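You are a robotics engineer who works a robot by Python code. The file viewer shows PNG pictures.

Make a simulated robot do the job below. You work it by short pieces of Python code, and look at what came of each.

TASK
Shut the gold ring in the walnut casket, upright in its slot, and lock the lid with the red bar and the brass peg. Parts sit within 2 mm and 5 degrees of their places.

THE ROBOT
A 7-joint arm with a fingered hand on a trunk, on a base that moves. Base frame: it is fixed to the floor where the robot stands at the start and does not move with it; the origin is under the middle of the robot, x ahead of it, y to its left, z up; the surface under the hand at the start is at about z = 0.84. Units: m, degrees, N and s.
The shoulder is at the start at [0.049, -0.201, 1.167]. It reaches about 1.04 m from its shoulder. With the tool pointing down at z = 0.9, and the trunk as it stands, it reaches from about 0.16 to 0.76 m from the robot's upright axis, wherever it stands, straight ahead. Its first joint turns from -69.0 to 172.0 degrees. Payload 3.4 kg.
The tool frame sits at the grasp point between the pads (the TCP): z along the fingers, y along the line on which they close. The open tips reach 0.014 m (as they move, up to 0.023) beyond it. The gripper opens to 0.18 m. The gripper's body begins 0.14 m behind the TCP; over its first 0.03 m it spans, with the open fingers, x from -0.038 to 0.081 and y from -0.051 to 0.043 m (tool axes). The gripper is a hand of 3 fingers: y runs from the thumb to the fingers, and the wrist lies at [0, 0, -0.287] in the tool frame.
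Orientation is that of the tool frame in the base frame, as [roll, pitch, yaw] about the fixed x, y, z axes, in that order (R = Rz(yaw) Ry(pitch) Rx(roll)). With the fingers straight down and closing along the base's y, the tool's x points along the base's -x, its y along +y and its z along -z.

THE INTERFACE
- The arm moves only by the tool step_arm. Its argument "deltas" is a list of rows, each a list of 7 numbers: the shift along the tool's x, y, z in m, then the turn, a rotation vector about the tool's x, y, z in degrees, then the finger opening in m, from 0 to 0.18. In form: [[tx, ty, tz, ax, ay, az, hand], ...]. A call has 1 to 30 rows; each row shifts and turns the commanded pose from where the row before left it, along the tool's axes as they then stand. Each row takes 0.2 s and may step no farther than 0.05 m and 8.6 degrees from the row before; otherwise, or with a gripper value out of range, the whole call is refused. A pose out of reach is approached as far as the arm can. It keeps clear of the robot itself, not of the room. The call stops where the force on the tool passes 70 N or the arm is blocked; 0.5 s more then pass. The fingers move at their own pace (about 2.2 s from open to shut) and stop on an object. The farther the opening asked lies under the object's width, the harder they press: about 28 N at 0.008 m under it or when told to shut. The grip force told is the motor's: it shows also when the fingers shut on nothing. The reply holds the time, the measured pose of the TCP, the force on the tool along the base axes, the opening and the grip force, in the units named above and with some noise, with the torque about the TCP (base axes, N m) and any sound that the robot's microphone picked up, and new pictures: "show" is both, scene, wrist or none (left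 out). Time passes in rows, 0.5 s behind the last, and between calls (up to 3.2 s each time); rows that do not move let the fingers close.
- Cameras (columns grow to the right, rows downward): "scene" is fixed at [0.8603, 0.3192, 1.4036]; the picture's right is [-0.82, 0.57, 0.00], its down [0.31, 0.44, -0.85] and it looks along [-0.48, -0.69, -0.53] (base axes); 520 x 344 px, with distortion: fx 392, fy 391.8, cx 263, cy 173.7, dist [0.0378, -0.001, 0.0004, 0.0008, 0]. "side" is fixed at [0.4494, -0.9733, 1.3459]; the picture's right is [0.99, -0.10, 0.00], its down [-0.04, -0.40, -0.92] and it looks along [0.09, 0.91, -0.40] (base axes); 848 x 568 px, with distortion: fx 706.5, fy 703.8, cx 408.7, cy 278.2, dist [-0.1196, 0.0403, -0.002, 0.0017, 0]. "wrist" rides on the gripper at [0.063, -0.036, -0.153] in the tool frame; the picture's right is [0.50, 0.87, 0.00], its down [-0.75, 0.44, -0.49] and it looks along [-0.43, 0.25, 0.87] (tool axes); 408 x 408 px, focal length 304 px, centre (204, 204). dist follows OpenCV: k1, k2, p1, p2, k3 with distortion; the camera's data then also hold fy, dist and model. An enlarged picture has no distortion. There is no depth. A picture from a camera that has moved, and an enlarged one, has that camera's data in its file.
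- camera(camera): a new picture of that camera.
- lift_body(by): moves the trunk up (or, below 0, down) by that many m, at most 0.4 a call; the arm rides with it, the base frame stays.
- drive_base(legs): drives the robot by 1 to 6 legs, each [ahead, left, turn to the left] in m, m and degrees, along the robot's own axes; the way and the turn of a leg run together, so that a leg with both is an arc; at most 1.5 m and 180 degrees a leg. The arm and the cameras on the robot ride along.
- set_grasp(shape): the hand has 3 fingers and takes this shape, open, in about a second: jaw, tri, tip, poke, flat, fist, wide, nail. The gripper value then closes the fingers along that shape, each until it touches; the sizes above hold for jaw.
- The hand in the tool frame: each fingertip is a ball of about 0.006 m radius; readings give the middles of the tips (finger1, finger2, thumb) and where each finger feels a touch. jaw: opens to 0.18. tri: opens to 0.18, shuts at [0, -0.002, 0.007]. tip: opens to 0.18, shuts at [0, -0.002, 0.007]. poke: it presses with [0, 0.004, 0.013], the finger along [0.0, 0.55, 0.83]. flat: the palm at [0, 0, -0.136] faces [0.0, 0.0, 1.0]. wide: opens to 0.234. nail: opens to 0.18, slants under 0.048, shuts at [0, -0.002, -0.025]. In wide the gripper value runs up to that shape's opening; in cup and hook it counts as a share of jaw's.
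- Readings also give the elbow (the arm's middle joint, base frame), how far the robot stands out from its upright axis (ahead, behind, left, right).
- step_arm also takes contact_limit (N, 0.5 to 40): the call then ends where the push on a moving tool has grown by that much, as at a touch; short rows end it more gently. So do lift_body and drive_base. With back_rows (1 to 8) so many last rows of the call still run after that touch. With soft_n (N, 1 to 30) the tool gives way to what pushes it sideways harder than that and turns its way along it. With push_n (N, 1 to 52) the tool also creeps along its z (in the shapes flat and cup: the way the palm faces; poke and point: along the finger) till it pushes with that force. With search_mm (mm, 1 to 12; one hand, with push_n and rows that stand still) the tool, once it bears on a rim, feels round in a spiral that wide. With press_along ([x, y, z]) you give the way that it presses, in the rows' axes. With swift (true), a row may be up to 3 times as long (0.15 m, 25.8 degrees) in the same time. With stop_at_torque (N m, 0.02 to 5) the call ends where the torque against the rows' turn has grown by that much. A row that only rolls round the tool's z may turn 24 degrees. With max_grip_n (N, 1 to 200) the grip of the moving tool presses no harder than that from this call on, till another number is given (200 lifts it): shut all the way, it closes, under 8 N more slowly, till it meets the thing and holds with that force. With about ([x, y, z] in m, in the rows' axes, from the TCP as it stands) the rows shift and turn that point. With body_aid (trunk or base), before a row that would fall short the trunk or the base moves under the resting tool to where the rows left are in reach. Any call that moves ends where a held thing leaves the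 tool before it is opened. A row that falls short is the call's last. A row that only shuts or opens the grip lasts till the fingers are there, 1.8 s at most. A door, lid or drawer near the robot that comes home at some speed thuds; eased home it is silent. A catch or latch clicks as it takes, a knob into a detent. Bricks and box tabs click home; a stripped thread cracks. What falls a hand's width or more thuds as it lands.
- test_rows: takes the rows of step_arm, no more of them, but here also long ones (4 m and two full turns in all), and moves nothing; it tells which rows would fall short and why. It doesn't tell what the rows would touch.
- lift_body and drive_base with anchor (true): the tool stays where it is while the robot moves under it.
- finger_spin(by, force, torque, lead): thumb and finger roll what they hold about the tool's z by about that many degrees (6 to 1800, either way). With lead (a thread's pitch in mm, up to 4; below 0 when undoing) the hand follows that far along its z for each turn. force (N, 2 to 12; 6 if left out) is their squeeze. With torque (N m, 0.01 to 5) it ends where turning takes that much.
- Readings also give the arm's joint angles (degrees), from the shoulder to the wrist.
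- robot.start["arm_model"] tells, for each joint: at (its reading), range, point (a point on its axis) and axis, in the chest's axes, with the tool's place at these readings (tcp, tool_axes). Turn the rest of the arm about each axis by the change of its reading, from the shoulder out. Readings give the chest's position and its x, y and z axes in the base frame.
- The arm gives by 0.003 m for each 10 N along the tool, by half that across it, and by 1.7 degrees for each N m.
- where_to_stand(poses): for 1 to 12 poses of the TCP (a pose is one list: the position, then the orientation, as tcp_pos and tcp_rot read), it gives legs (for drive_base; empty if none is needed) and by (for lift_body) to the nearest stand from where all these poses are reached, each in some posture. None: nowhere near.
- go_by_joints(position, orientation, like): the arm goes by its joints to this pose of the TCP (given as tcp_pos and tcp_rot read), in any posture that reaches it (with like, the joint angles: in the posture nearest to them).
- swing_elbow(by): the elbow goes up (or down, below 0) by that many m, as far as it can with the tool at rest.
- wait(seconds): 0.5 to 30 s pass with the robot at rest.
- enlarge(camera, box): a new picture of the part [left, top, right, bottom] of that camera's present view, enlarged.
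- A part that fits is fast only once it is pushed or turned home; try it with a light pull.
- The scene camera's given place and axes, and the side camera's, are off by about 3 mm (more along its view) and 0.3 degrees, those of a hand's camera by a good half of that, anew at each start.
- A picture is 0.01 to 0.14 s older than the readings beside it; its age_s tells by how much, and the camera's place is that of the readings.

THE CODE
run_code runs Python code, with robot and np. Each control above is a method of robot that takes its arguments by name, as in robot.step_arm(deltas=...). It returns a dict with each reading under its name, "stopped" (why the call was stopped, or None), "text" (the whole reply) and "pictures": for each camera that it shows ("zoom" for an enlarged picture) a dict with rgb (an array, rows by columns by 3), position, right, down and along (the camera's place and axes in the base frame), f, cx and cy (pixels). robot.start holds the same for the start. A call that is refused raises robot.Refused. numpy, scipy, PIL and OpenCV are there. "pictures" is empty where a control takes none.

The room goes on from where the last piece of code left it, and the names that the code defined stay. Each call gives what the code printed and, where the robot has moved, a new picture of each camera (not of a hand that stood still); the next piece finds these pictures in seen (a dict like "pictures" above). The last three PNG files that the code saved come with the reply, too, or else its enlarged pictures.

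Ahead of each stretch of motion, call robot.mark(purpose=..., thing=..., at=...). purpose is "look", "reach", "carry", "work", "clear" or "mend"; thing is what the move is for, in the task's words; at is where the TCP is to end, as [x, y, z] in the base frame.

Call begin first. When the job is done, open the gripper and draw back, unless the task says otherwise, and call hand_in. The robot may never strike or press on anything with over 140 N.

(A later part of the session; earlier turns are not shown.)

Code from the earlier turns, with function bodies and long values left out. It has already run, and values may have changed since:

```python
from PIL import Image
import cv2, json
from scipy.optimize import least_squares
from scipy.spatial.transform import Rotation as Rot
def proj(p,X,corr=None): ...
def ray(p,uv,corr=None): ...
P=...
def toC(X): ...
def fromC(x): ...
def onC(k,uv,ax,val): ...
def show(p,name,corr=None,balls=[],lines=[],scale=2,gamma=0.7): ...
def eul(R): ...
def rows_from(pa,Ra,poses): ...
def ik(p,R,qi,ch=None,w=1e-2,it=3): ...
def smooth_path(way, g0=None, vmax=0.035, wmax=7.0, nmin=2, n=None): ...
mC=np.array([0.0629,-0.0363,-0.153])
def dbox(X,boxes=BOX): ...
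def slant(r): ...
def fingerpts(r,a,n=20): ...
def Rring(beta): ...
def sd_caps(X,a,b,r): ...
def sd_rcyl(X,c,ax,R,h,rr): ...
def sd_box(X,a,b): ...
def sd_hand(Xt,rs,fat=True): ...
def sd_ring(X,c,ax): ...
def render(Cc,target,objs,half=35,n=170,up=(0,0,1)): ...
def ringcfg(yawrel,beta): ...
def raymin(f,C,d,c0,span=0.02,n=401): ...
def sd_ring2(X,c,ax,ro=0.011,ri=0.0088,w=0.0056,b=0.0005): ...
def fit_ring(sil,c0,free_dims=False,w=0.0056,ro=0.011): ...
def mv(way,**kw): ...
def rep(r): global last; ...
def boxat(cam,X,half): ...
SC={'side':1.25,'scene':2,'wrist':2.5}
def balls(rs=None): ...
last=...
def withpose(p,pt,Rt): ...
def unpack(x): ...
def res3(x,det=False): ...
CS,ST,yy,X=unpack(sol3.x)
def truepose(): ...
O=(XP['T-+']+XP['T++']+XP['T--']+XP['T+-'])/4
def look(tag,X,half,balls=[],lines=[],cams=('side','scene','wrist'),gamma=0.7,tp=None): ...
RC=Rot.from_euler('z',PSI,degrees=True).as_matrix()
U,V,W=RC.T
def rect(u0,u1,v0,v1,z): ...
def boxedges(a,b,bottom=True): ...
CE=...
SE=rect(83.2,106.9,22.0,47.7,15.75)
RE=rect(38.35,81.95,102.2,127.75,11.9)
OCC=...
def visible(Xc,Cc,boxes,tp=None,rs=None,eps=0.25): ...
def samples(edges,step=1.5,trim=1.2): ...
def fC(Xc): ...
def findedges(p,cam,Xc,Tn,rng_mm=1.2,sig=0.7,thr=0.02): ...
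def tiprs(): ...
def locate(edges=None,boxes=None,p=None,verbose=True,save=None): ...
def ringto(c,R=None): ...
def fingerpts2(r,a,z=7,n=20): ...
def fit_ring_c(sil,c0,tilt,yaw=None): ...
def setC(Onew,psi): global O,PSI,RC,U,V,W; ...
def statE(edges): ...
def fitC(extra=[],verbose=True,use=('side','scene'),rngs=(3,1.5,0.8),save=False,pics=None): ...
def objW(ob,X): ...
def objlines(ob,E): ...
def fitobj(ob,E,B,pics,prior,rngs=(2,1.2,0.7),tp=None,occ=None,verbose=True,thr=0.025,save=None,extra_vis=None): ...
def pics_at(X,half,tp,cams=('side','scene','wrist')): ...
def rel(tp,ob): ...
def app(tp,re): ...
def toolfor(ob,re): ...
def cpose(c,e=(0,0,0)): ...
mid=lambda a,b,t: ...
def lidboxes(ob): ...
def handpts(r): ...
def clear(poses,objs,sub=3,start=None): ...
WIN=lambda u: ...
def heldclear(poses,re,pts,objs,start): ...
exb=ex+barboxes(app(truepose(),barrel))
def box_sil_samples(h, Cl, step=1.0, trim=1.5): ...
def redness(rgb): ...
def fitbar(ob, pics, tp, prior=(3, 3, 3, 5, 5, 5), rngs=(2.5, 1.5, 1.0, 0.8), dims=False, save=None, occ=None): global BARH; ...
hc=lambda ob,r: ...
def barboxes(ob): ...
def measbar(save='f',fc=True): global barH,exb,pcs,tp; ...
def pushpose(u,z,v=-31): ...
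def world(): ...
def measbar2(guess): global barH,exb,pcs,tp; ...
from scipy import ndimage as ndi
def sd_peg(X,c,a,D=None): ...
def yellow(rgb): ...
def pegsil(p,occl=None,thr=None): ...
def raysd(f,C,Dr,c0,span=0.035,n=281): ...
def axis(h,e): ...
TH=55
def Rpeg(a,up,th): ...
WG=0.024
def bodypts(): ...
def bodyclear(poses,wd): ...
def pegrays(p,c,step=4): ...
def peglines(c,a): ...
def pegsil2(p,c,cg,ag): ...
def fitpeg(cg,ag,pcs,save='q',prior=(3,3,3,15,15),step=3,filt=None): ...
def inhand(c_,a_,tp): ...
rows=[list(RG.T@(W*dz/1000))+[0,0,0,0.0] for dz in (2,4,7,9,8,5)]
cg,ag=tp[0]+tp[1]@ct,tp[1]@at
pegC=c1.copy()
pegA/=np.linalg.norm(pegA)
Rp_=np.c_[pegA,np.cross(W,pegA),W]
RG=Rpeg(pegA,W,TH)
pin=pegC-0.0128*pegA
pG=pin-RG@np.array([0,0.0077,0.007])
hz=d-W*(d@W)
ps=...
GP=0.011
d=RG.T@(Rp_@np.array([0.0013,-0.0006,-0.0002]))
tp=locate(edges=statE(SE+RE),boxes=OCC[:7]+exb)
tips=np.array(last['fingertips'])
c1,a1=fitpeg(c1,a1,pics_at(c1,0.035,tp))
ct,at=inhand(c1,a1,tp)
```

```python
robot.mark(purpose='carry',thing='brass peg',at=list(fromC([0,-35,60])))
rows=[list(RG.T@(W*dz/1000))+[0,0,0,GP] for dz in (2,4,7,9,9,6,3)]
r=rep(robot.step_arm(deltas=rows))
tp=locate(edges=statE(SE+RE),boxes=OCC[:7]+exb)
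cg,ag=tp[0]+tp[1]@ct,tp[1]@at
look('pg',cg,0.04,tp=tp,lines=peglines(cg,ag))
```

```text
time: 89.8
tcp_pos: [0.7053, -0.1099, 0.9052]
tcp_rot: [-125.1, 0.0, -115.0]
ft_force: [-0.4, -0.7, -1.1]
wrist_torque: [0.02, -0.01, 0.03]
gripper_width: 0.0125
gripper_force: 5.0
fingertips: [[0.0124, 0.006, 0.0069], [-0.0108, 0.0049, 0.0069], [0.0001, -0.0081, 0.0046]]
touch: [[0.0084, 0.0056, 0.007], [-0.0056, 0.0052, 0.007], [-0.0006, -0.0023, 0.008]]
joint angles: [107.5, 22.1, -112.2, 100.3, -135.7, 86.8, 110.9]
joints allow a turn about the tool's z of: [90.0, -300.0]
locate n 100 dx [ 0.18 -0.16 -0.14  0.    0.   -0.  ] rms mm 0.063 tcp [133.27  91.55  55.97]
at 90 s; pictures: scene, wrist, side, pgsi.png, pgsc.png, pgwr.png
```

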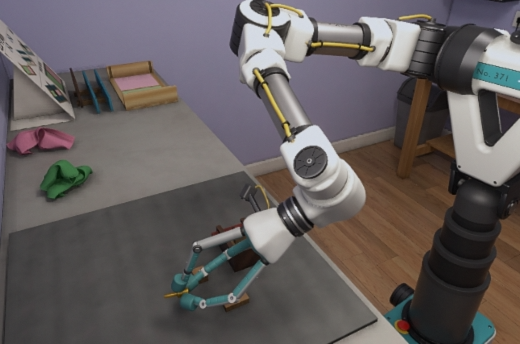

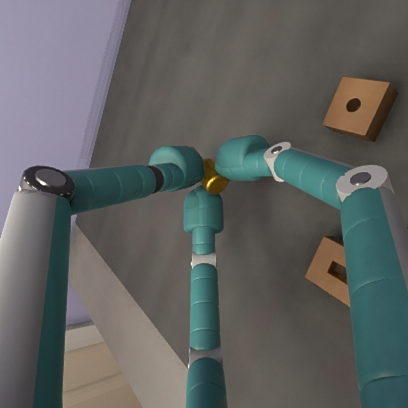

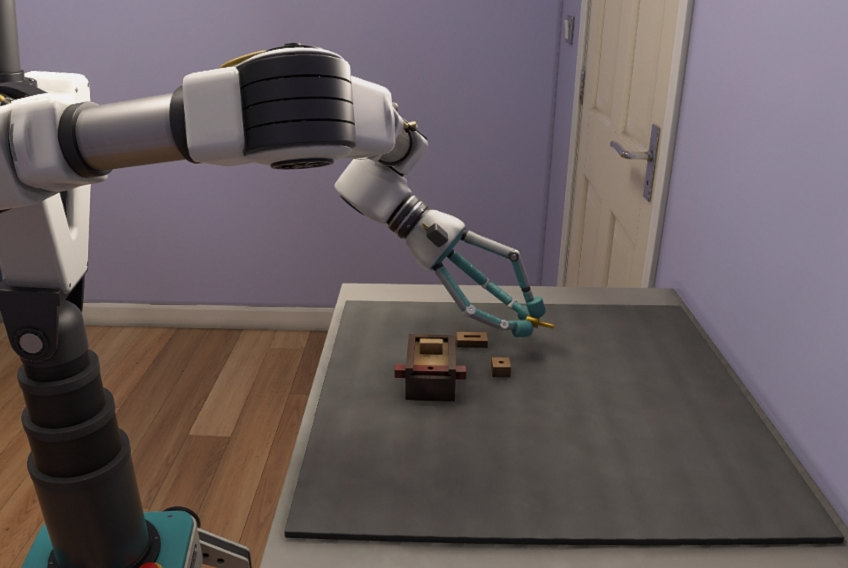

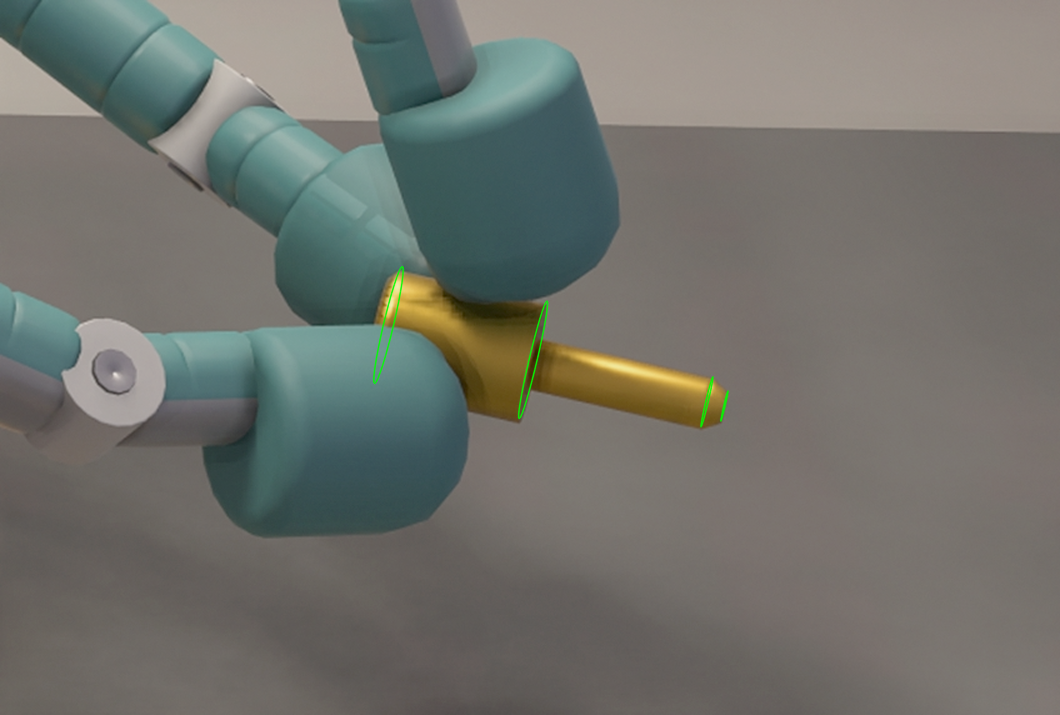

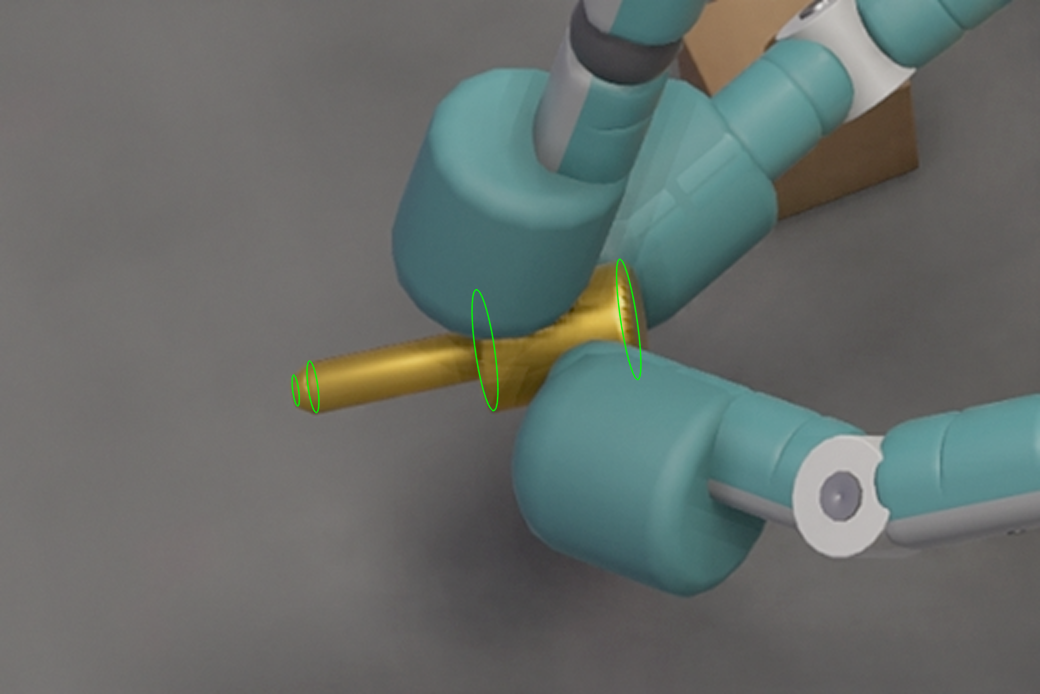

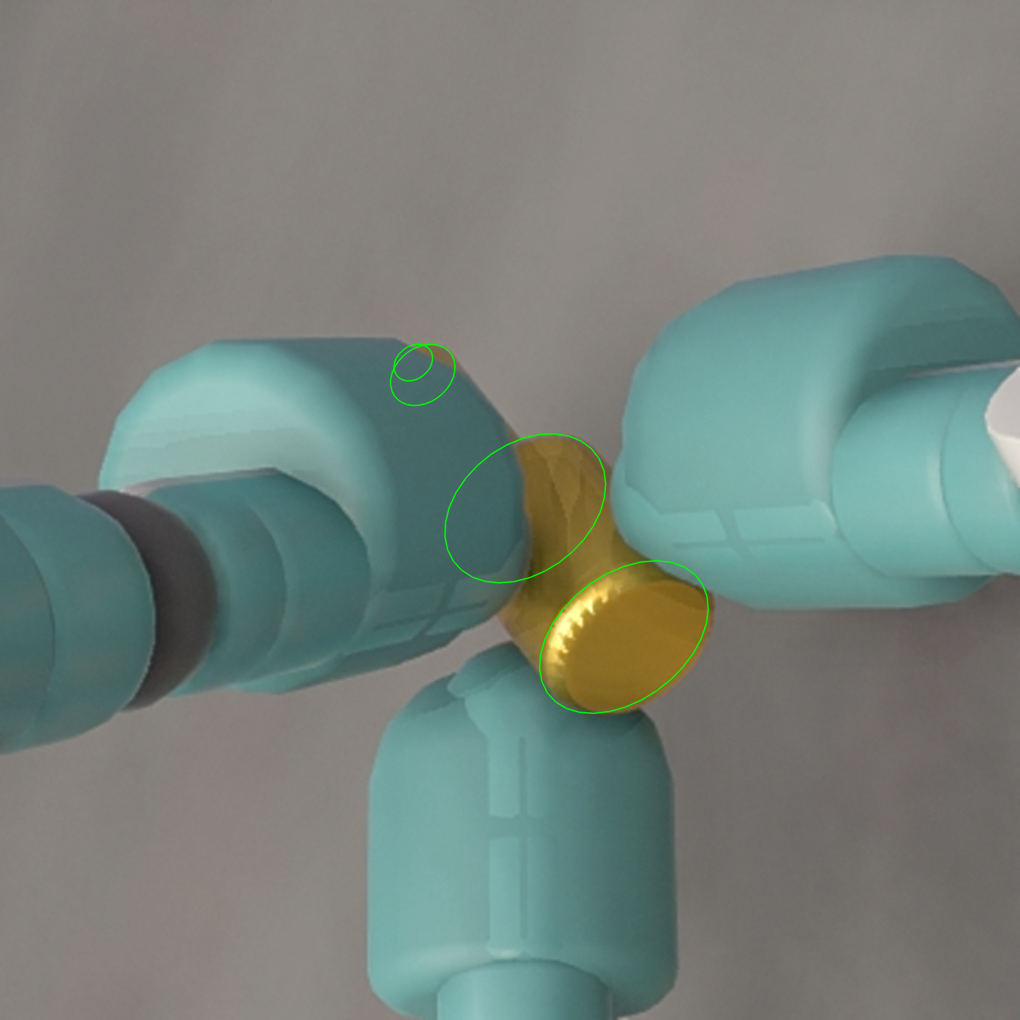

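```python
c1,a1=fitpeg(cg,ag,pics_at(cg,0.035,tp),save=None); ct,at=inhand(c1,a1,tp)
T=np.array(last['fingertips'])-ct; upt=np.cross([1,0,0],at); upt/=np.linalg.norm(upt); print('h',(T@upt*1000).round(2),upt)
fitC(extra=exb)
def toolpeg(cC,hd=0,ct_=None,at_=None):
    ct_=ct if ct_ is None else ct_; at_=at if at_ is None else at_
    up_=np.cross([1,0,0],at_); up_/=np.linalg.norm(up_)
    fw=Rot.from_euler('z',hd,degrees=True).apply(-V)
    A=np.c_[at_,up_,np.cross(at_,up_)]; B=np.c_[-W,fw,np.cross(-W,fw)]
    R=B@A.T; return fromC(cC)-R@ct_,R
rs=np.linalg.norm(np.array(last['fingertips'])[:,:2],axis=1)*1000
ims=[]
for hd in (0,25,50,-30):
    pI,RI=toolpeg([0,-31.3,40.2+22+3],hd)
    print(hd,np.round(eul(RI),1),toC(pI).round(1))
    cS=toC(pI+RI@ct)
    objs=[(lambda X:sd_hand((fC(X)-pI)@RI*1000,rs),(60,150,150)),(lambda X:sd_peg(fC(X),fromC(cS),-W),(230,190,40)),(lambda X:dbox(X,OCC[:7]),(90,60,50)),(lambda X:dbox(X,exb),(190,80,80))]
    ims.append(np.vstack([render(toC(C_),np.array([0,-31,55.]),objs,half=38,n=150) for C_ in (P['pgsi'][0]['position'],P['pgsc'][0]['position'],pI+RI@mC)]))
Image.fromarray(cv2.resize(np.hstack(ims),None,fx=2,fy=2)).save('pred.png')
```

```text
peg n [('side', 154), ('scene', 80), ('wrist', 27)] med 0.058 shoulder [148.32  86.52  46.33] tip [169.36  80.4   44.37] axis [ 0.956 -0.278 -0.089]
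in hand: shoulder [ 0.52 -1.23 18.52] axis [-0.006 -0.5    0.866] theta 60.0 side -0.3
 tips axial [-13.7 -13.1  -8.6] radial [11.8 11.4 12.9]
h [-0.45  0.5  12.91] [ 0.     -0.866  -0.5001]
casket moved [ 0.02 -0.02  0.  ] -0.02 total [0.9  7.52 0.  ] -0.75 n 371 med 0.11
0 [150.   -0.3 171.5] [  0.6 -39.5  81.9]
25 [ 150.    -0.3 -163.5] [  4.  -38.5  81.9]
50 [ 150.    -0.3 -138.5] [  6.7 -36.1  81.9]
-30 [150.   -0.3 141.5] [ -3.6 -38.7  81.9]
at 90 s; pictures: pred.png
```

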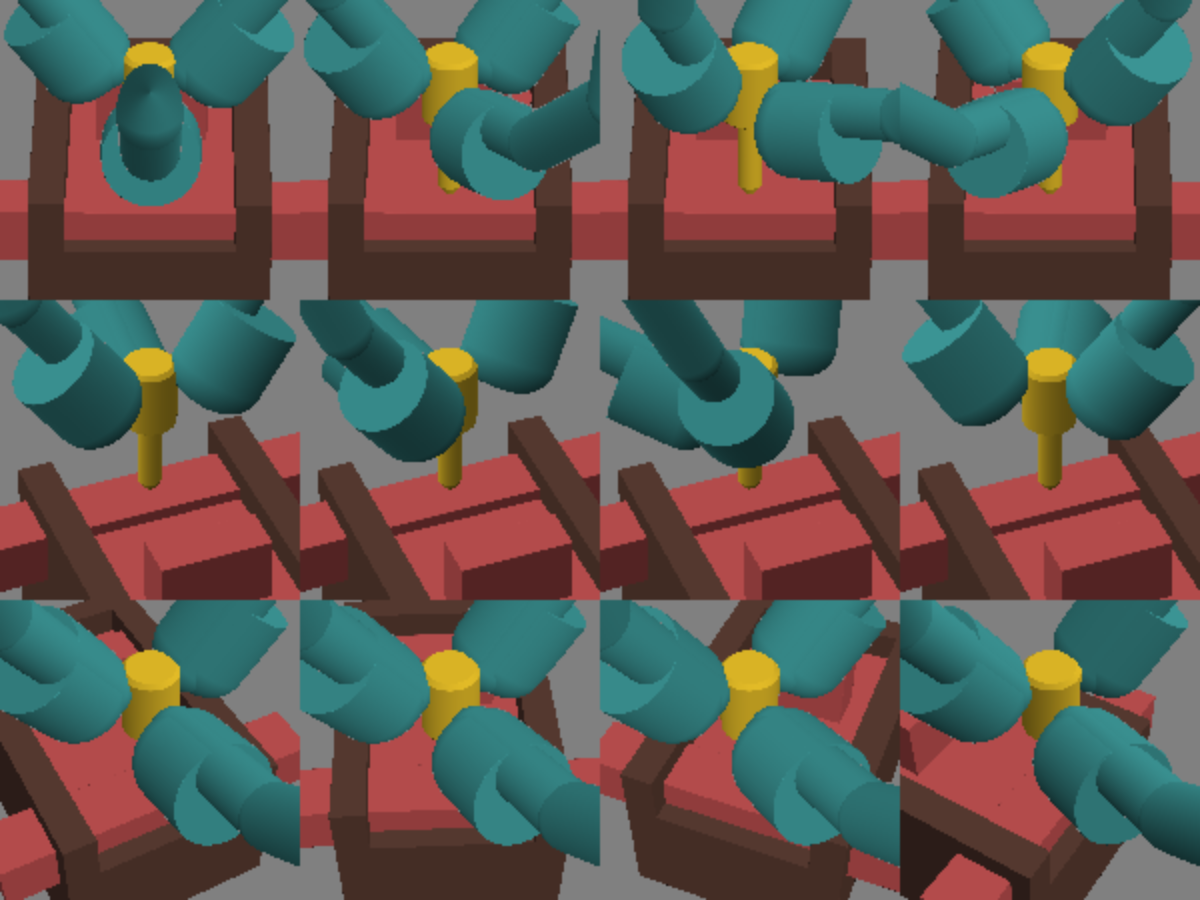

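```python
HD=30
pI,RI=toolpeg([0,-31.2,40.2+22+5],HD)
way=[(tp[0]+W*0.03-U*0.012-V*0.015,mid(tp[1],RI,0.15),GP),(pI+W*0.035+U*0.05+V*0.04,mid(tp[1],RI,0.7),GP),(pI+W*0.02,RI,GP),(pI,RI,GP)]
poses=smooth_path([(tp[0],tp[1],GP)]+way,wmax=6.5)
wd=world(); clear(poses,wd,start=(tp[0],tp[1],GP)); bodyclear(poses,wd)
for p_,R_2,g in poses:
    X=p_+R_2@ct+np.linspace(-18,22,11)[:,None]/1000*(R_2@at)
    print(round(min(dbox((X-ob[0])@ob[1]*1000,B).min() for ob,B in wd.values()),1),end=' ')
rows=rows_from(*tp,poses); print(len(rows),robot.test_rows(deltas=rows)['text'])
qq=np.array(last['joint_angles'] if 'joint_angles' in last else last['joint angles'])
for p_,R_2,g in poses: qq,e=ik(p_,R_2,qq)
print(qq.round(0))
```

```text
1 [133.  91.  58.] 0.011 {}
2 [131.  88.  64.] 0.011 {}
3 [127.  84.  75.] 0.011 {}
4 [122.  77.  85.] 0.011 {}
5 [115.  69.  92.] 0.011 {}
6 [108.  61.  98.] 0.011 {}
7 [100.  51. 104.] 0.011 {}
8 [ 92.  42. 109.] 0.011 {}
9 [ 84.  32. 113.] 0.011 {}
10 [ 75.  22. 116.] 0.011 {}
11 [ 66.  13. 118.] 0.011 {}
12 [ 56.   3. 119.] 0.011 {}
13 [ 44.  -7. 118.] 0.011 {}
14 [ 29. -19. 117.] 0.011 {}
15 [ 15. -30. 113.] 0.011 {}
16 [  7. -37. 108.] 0.011 {}
17 [  5. -38. 103.] 0.011 {}
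18 [  5. -38.  89.] 0.011 {}
19 [  5. -38.  84.] 0.011 {'casket': '22.2(2)'}
{'casket': np.float64(28.1), 'lid': np.float64(38.6), 'bar': np.float64(85.7), 'mat': np.float64(65.6), 'stands': np.float64(61.9)}
46.0 50.9 58.8 66.2 68.6 65.2 63.2 62.9 64.0 65.1 58.4 48.3 37.8 30.2 27.6 28.6 24.3 10.4 5.0 19 every row is in reach
fingertips at the last pose, as now bent (base frame): [[0.544, -0.216, 0.93], [0.566, -0.21, 0.929], [0.56, -0.224, 0.924]]
[ 94.  57. -90.  77. -60.  89.  88.]
at 90 s; pictures: scene, wrist, side
```

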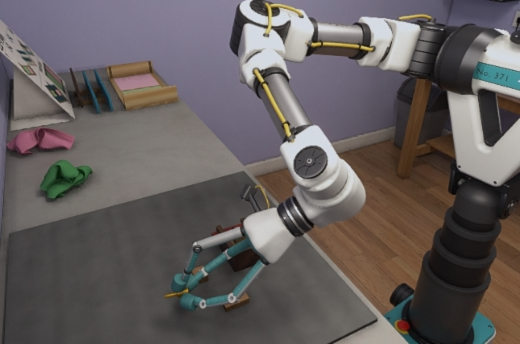

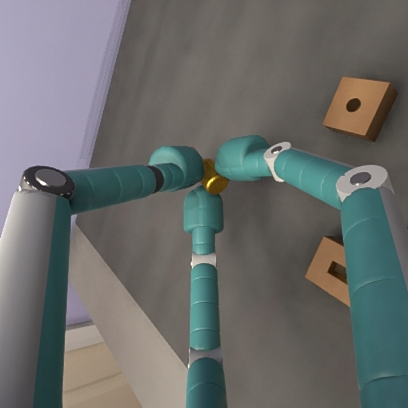

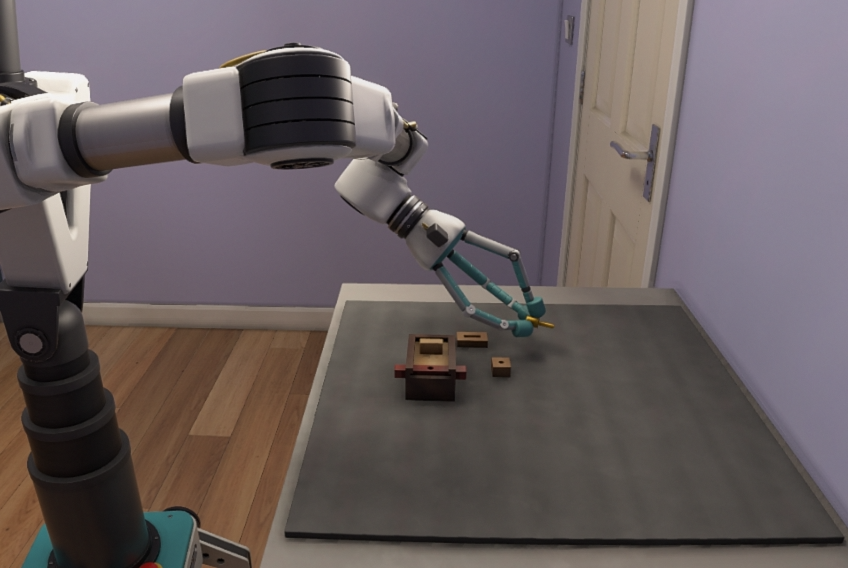

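```python
way=[(tp[0]+W*0.022-U*0.012-V*0.015,mid(tp[1],RI,0.15),GP),(pI+W*0.027+U*0.05+V*0.04,mid(tp[1],RI,0.7),GP),(pI+W*0.016,RI,GP),(pI,RI,GP)]
poses=smooth_path([(tp[0],tp[1],GP)]+way,wmax=6.5)
rows=rows_from(*tp,poses)
robot.mark(purpose='carry',thing='brass peg',at=list(pI-W*0.026))
r=rep(robot.step_arm(deltas=rows))
fitC(extra=exb)
tp=locate(edges=CE+statE(SE+RE),boxes=OCC[:7]+exb)
cg,ag=tp[0]+tp[1]@ct,tp[1]@at
print('pred shoulder',toC(cg).round(2),'tip',toC(cg+0.022*ag).round(2))
c1,a1=fitpeg(cg,ag,pics_at(cg+ag*0.008,0.035,tp)); ct1,at1=inhand(c1,a1,tp)
```

```text
time: 94.2
tcp_pos: [0.5592, -0.2202, 0.9403]
tcp_rot: [150.4, -0.1, -158.6]
ft_force: [0.2, -0.3, 0.3]
wrist_torque: [-0.01, 0.0, -0.01]
gripper_width: 0.0137
gripper_force: 4.6
fingertips: [[0.0118, 0.0045, 0.0062], [-0.0108, 0.0049, 0.0069], [0.0001, -0.0081, 0.0046]]
touch: [[0.008, 0.0047, 0.0068], [-0.0055, 0.0029, 0.0071], [0.0004, -0.0034, 0.0078]]
joint angles: [94.0, 56.5, -89.3, 78.6, -61.4, 89.3, 90.4]
joints allow a turn about the tool's z of: [80.0, -260.0]
stopped in row 19: the held thing left the tool; the commanded pose is now the measured one
casket moved [-0.08 -0.08  0.  ] 0.07 total [0.82 7.44 0.  ] -0.68 n 433 med 0.091
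locate n 242 dx [-1.47  0.29  0.55  0.05 -0.02 -0.09] rms mm 0.199 tcp [  3.37 -38.5   91.77]
pred shoulder [ -1.13 -31.76  75.06] tip [ -0.99 -31.84  53.06]
peg n [('scene', 71), ('wrist', 106)] med 2.38 shoulder [ -4.6  -34.19  75.67] tip [ -7.12 -38.56  54.26] axis [-0.115 -0.199 -0.973]
in hand: shoulder [ 4.74 -1.28 17.8 ] axis [ 0.196 -0.582  0.789] theta 53.6 side 11.3
 tips axial [-11.1 -15.2  -7.4] radial [ 9.7 12.9 13.7]
at 94 s; pictures: scene, wrist, side, qsi.png, qsc.png, qwr.png
```

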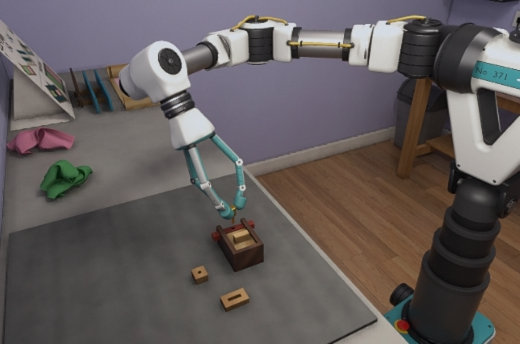

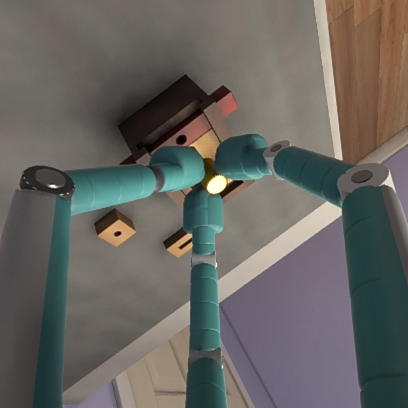

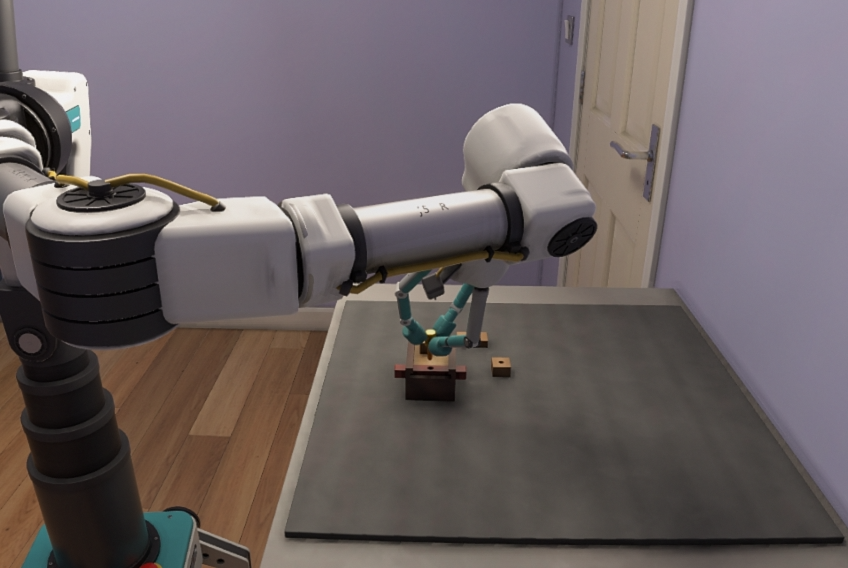

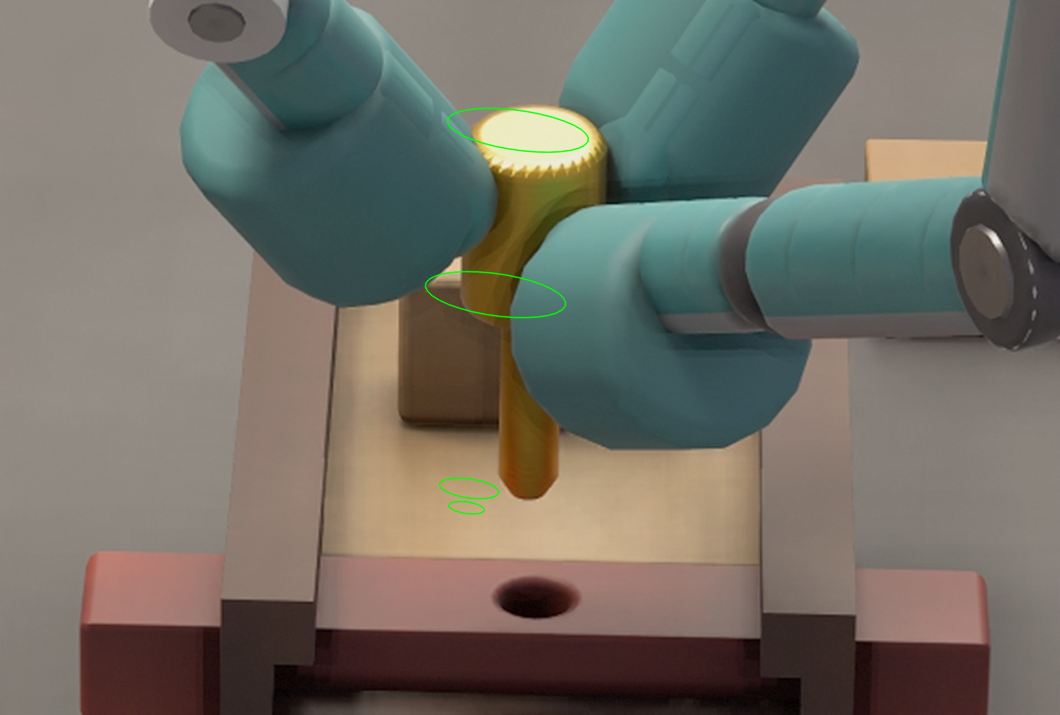

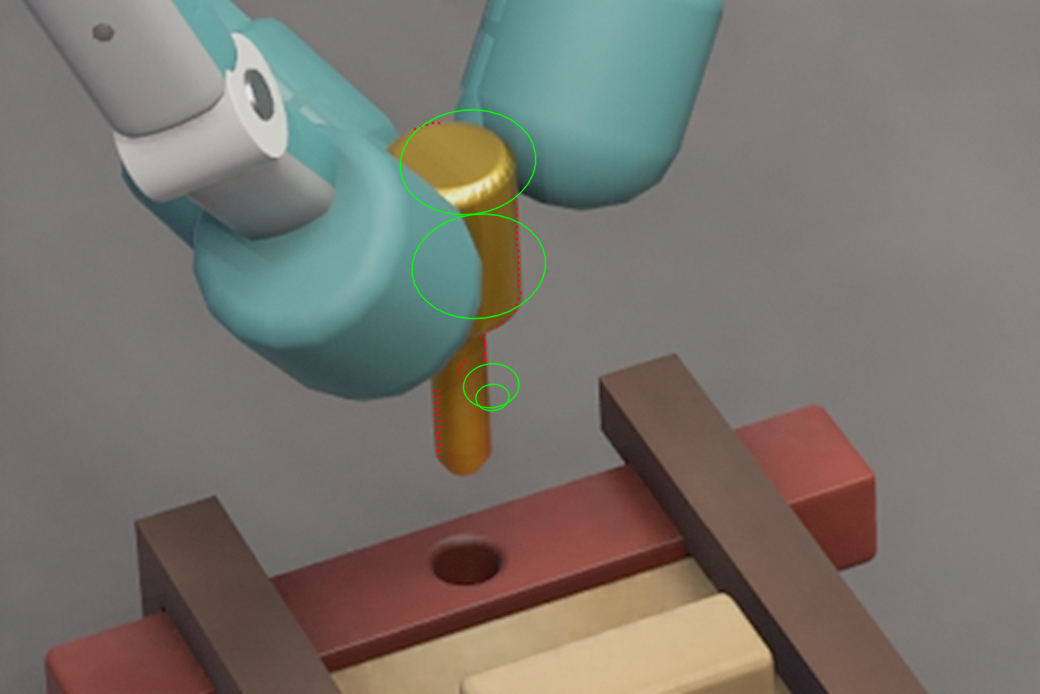

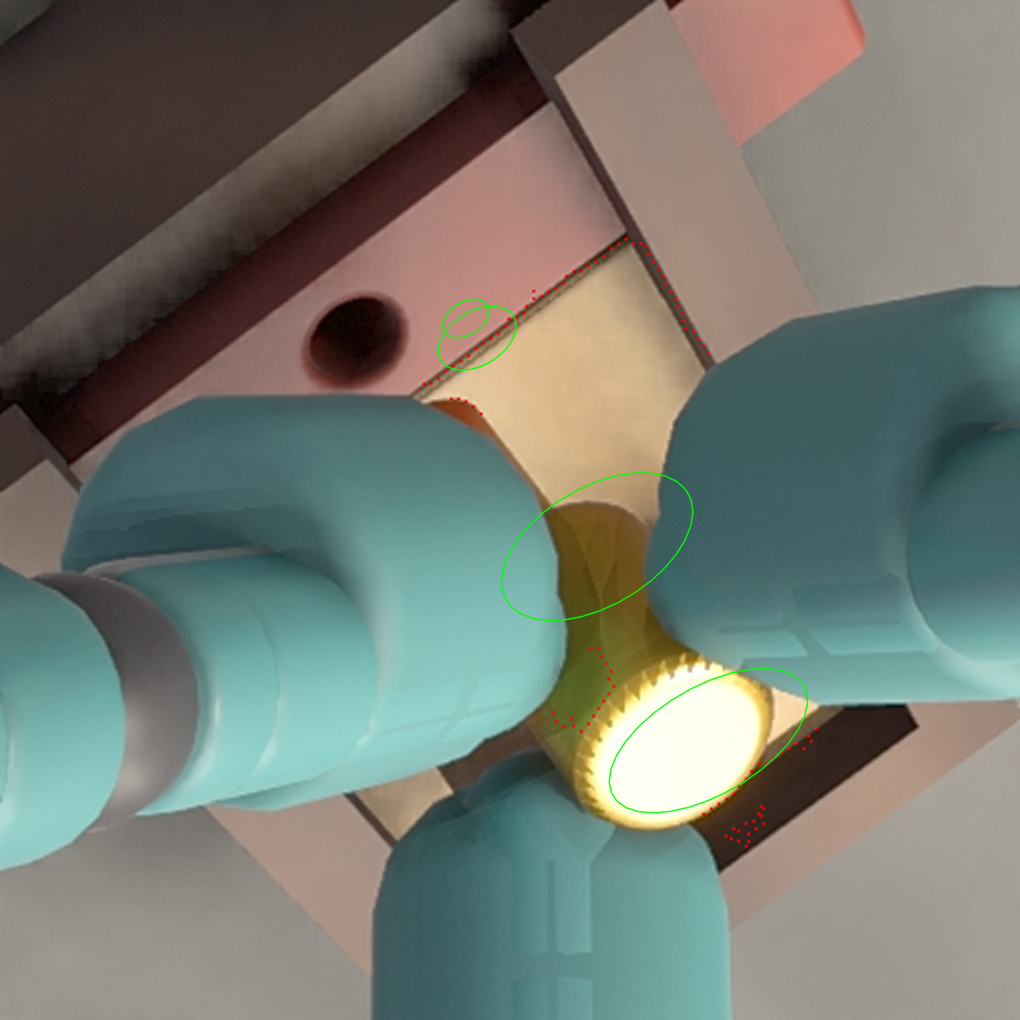

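```python
def pegedges(c_,a_,C_):
    w=C_-c_; w/=np.linalg.norm(w); n=np.cross(a_,w); n/=np.linalg.norm(n); m=np.cross(n,a_)  # m: toward camera
    out=[] # (axial, radius, angle, kind)
    for s in np.arange(-16,-0.4,0.8): out+=[(s,7,0,0),(s,7,180,0)]
    for s in np.arange(1,19.6,0.7): out+=[(s,3,0,0),(s,3,180,0)]
    sg=1 if w@a_<0 else -1  # head end faces camera: near side of lower rims is outline
    for an in range(15,166,8): out+=[(-17.7,6.15,-sg*an,1)]
    for an in range(12,169,7):
        if abs(np.cos(np.radians(an)))*7>3.8: out+=[(-0.1,6.95,sg*an,1)]
    for an in range(40,141,12): out+=[(22,1.8,sg*an,1)]
    out=np.array(out,float); an=np.radians(out[:,2])[:,None]; er=np.cos(an)*n+np.sin(an)*m; et=-np.sin(an)*n+np.cos(an)*m
    X=c_+(out[:,:1]*a_+out[:,1:2]*er)/1000; T=np.where(out[:,3:]>0,et,a_)
    return X,T
PD=dict(R=7.0,H=18.0,r=3.0,L=22.0)
def fitpeg2(cg,ag,pcs,save='q',prior=(1.5,1.5,1.5,6,6),rngs=(1.2,0.7,0.45),occ=None):
    e1=np.cross(ag,[0.3,0.5,0.8]); e1/=np.linalg.norm(e1); e2=np.cross(ag,e1); occ=OCC[:7]+exb if occ is None else occ
    def mk(x):
        a=ag+np.radians(x[3])*e1+np.radians(x[4])*e2; return cg+x[:3]/1000,a/np.linalg.norm(a)
    x=np.zeros(5)
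    for rg in rngs:
        c_,a_=mk(x); D=[]
        for c,p in pcs:
            X,T=pegedges(c_,a_,np.array(p['position'])); rgb=cv2.GaussianBlur(p['rgb'].astype(np.float32),(0,0),0.8)
            pxmm=p['f']/np.linalg.norm(cg-p['position'])/1000
            teal=ndi.binary_dilation((rgb[...,1]>rgb[...,0]*1.10+3)&(rgb[...,2]>rgb[...,0]*1.02),iterations=int((rg+0.3)*pxmm)+1)
            uv=proj(p,X,CS[c]).astype(int); h,w=teal.shape
            ok=(uv.min(1)>8)&(uv[:,0]<w-8)&(uv[:,1]<h-8); ok[ok]=~teal[uv[ok,1],uv[ok,0]]
            ok&=visible(toC(X),toC(p['position']),occ,eps=-0.3)
            if ok.sum()<3: continue
            q,n,mm,o2=findedges(p,c,toC(X[ok]),T[ok]@RC,rg); q=q[o2]
            if len(q)<3: continue
            rr=[ray(p,a,CS[c]) for a in q]; D.append((c,p,q,np.array([r[0] for r in rr]),np.array([r[1] for r in rr])))
        def f(x):
            c_,a_=mk(x); return np.r_[np.concatenate([raysd(lambda X:sd_peg(X,c_,a_),d[3],d[4],c_,n=241,span=0.03) for d in D]),0.2*x/np.array(prior)]
        s_=least_squares(f,x,loss='cauchy',f_scale=0.35 if rg>1 else 0.15,jac='3-point'); x=s_.x
    c_,a_=mk(x); print('peg n',[(d[0],len(d[2])) for d in D],'med',np.median(np.abs(s_.fun[:-5])).round(3),'shoulder',toC(c_).round(2),'tip',toC(c_+a_*0.022).round(2),'tilt deg u,v',np.degrees((a_@RC)[:2]).round(2))
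    if save:
        for c,p in pcs:
            S=[d[2] for d in D if d[0]==c]; q=dict(p,rgb=p['rgb'].copy())
            for uv in (S[0] if S else []): q['rgb'][int(uv[1]),int(uv[0])]=(255,0,0)
            show(q,save+c[:2]+'.png',CS[c],lines=peglines(c_,a_),scale=SC[c])
    return c_,a_
pcs=pics_at(cg+ag*0.008,0.035,tp)
c1,a1=fitpeg2(cg,ag,pcs[:2],save=None)
c1,a1=fitpeg2(cg,ag,pcs); ct1,at1=inhand(c1,a1,tp)
```

```text
(Xc, Cc, boxes, tp=None, rs=None, eps=0.25)
peg n [('side', 62), ('scene', 72)] med 0.08 shoulder [ -0.95 -32.25  74.26] tip [ -1.11 -32.03  52.26] tilt deg u,v [-0.42  0.57]
peg n [('side', 61), ('scene', 72), ('wrist', 31)] med 0.094 shoulder [ -0.92 -32.21  74.27] tip [ -1.11 -32.01  52.27] tilt deg u,v [-0.49  0.52]
in hand: shoulder [ 0.57 -2.06 18.97] axis [ 0.001 -0.484  0.875] theta 61.1 side 0.0
 tips axial [-14.3 -13.9  -9.7] radial [11.2 11.4 12.2]
at 94 s; pictures: qsi.png, qsc.png, qwr.png
```

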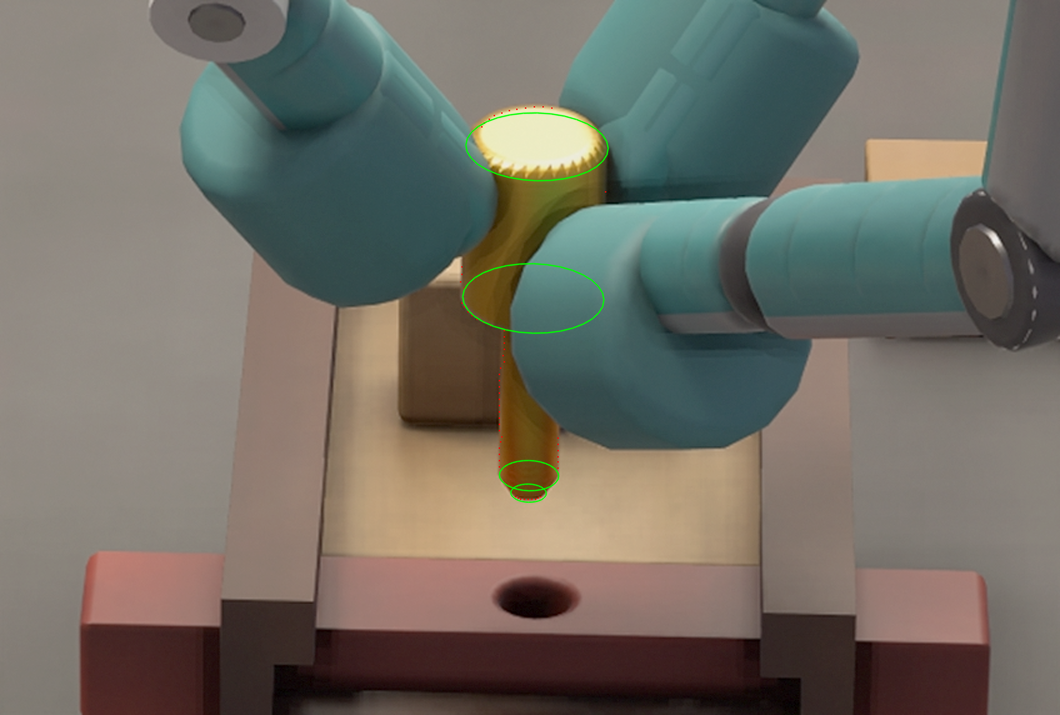

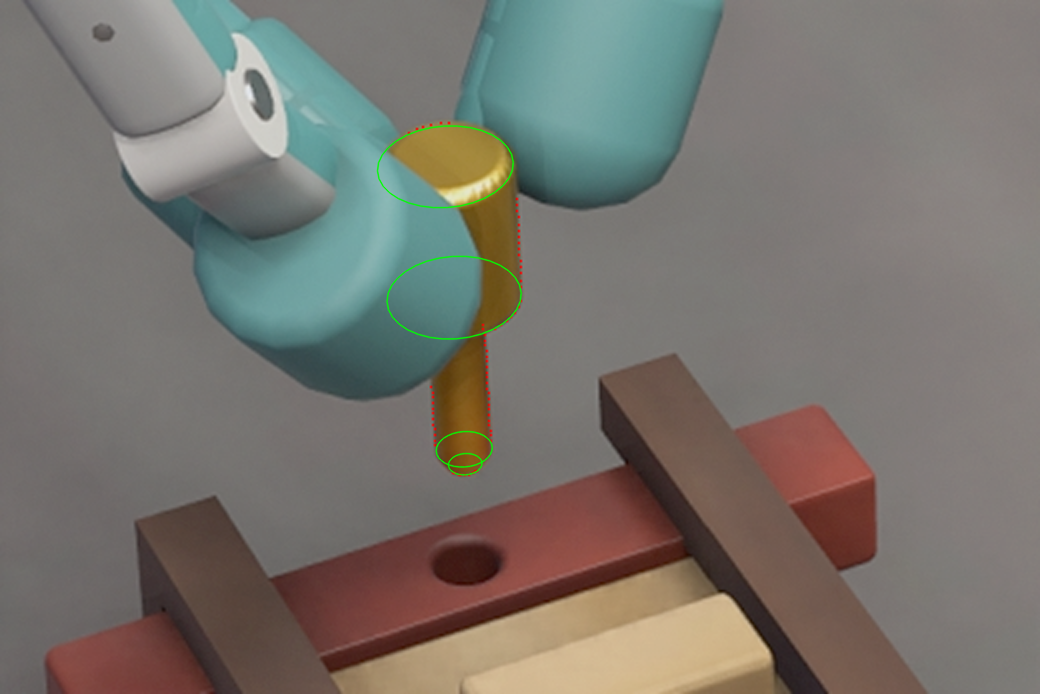

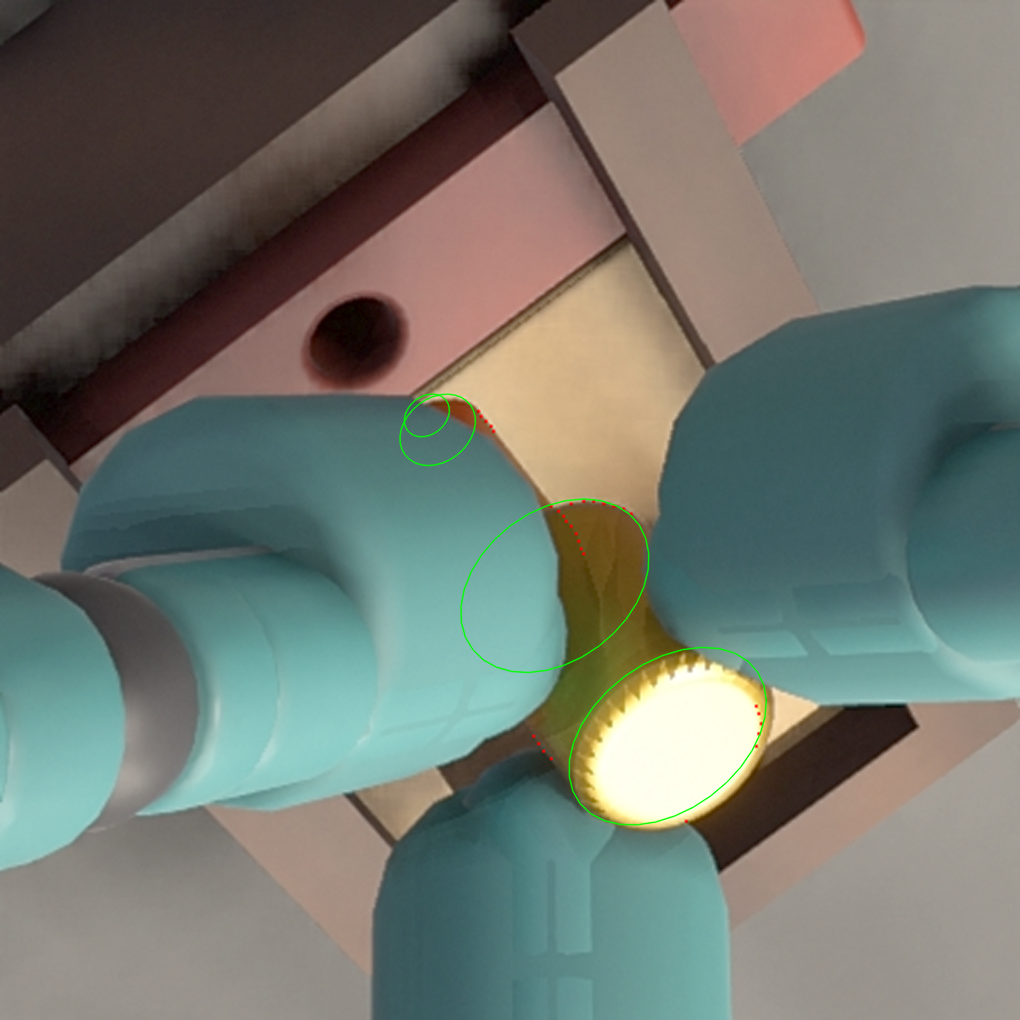

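```python
for k,(c,p) in zip(('qsi','qsc','qwr'),pcs): P[k]=(p,SC[c],c)
for k,uv in (('qsi',(536.5,597)),('qsc',(466,560)),('qwr',(356,341))): print(k,np.round(onC(k,uv,2,40.15),2))
ct,at=ct1,at1
HOLE=np.array([0,-31.25])
def pegto(z,c_,a_,tp,lat=True):
    # tool pose that stands the peg upright with its tip at height z over the hole
    rv=np.cross(a_,-W); dR=Rot.from_rotvec(rv).as_matrix(); tip=c_+0.022*a_
    return fromC([HOLE[0],HOLE[1],z])+dR@(tp[0]-tip),dR@tp[1]
pT,RT=pegto(41.2,c1,a1,tp); d=pT-tp[0]; hz=d-W*(d@W)
ps=[(tp[0]+hz*min(1,t/0.6)+W*(d@W)*t,mid(tp[1],RT,min(1,t/0.6)),GP) for t in (0.25,0.6,0.85,1.0)]
r=rep(robot.step_arm(deltas=rows_from(*tp,ps),contact_limit=3))
fitC(extra=exb)
tp=locate(edges=CE+statE(SE+RE),boxes=OCC[:7]+exb)
cg,ag=tp[0]+tp[1]@ct,tp[1]@at
print('pred shoulder',toC(cg).round(2),'tip',toC(cg+0.022*ag).round(2))
c1,a1=fitpeg2(cg,ag,pics_at(cg+ag*0.008,0.035,tp)); ct1,at1=inhand(c1,a1,tp)
```

```text
qsi [ -0.19 -31.49  40.15]
qsc [ -0.34 -31.26  40.15]
qwr [ -0.33 -31.57  40.15]
time: 95.6
tcp_pos: [0.5603, -0.22, 0.9296]
tcp_rot: [150.9, 0.2, -158.6]
ft_force: [-0.1, -0.5, 0.0]
wrist_torque: [0.01, -0.02, -0.02]
gripper_width: 0.0135
gripper_force: 5.2
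fingertips: [[0.0118, 0.0045, 0.0062], [-0.0101, 0.0032, 0.0071], [-0.0007, -0.0078, 0.0061]]
touch: [[0.0085, 0.0052, 0.0059], [-0.0061, 0.0032, 0.0071], [-0.0004, -0.004, 0.0076]]
joint angles: [93.2, 56.5, -89.4, 79.0, -62.2, 88.0, 90.1]
joints allow a turn about the tool's z of: [80.0, -260.0]
casket moved [0.01 0.02 0.  ] -0.02 total [0.83 7.46 0.  ] -0.7 n 404 med 0.096
locate n 253 dx [-1.1   0.86  0.08  0.02 -0.02 -0.11] rms mm 0.191 tcp [  4.8 -37.6  80.6]
pred shoulder [  0.69 -31.39  63.03] tip [  0.73 -31.29  41.03]
peg n [('side', 55), ('scene', 63), ('wrist', 45)] med 0.046 shoulder [  0.43 -30.9   63.31] tip [  0.25 -30.14  41.32] tilt deg u,v [-0.47  1.98]
in hand: shoulder [ 0.55 -1.43 18.99] axis [-0.005 -0.456  0.89 ] theta 62.9 side -0.3
 tips axial [-14.2 -12.6  -8.6] radial [11.2 10.8 11.6]
at 96 s; pictures: scene, wrist, side, qsi.png, qsc.png, qwr.png
```

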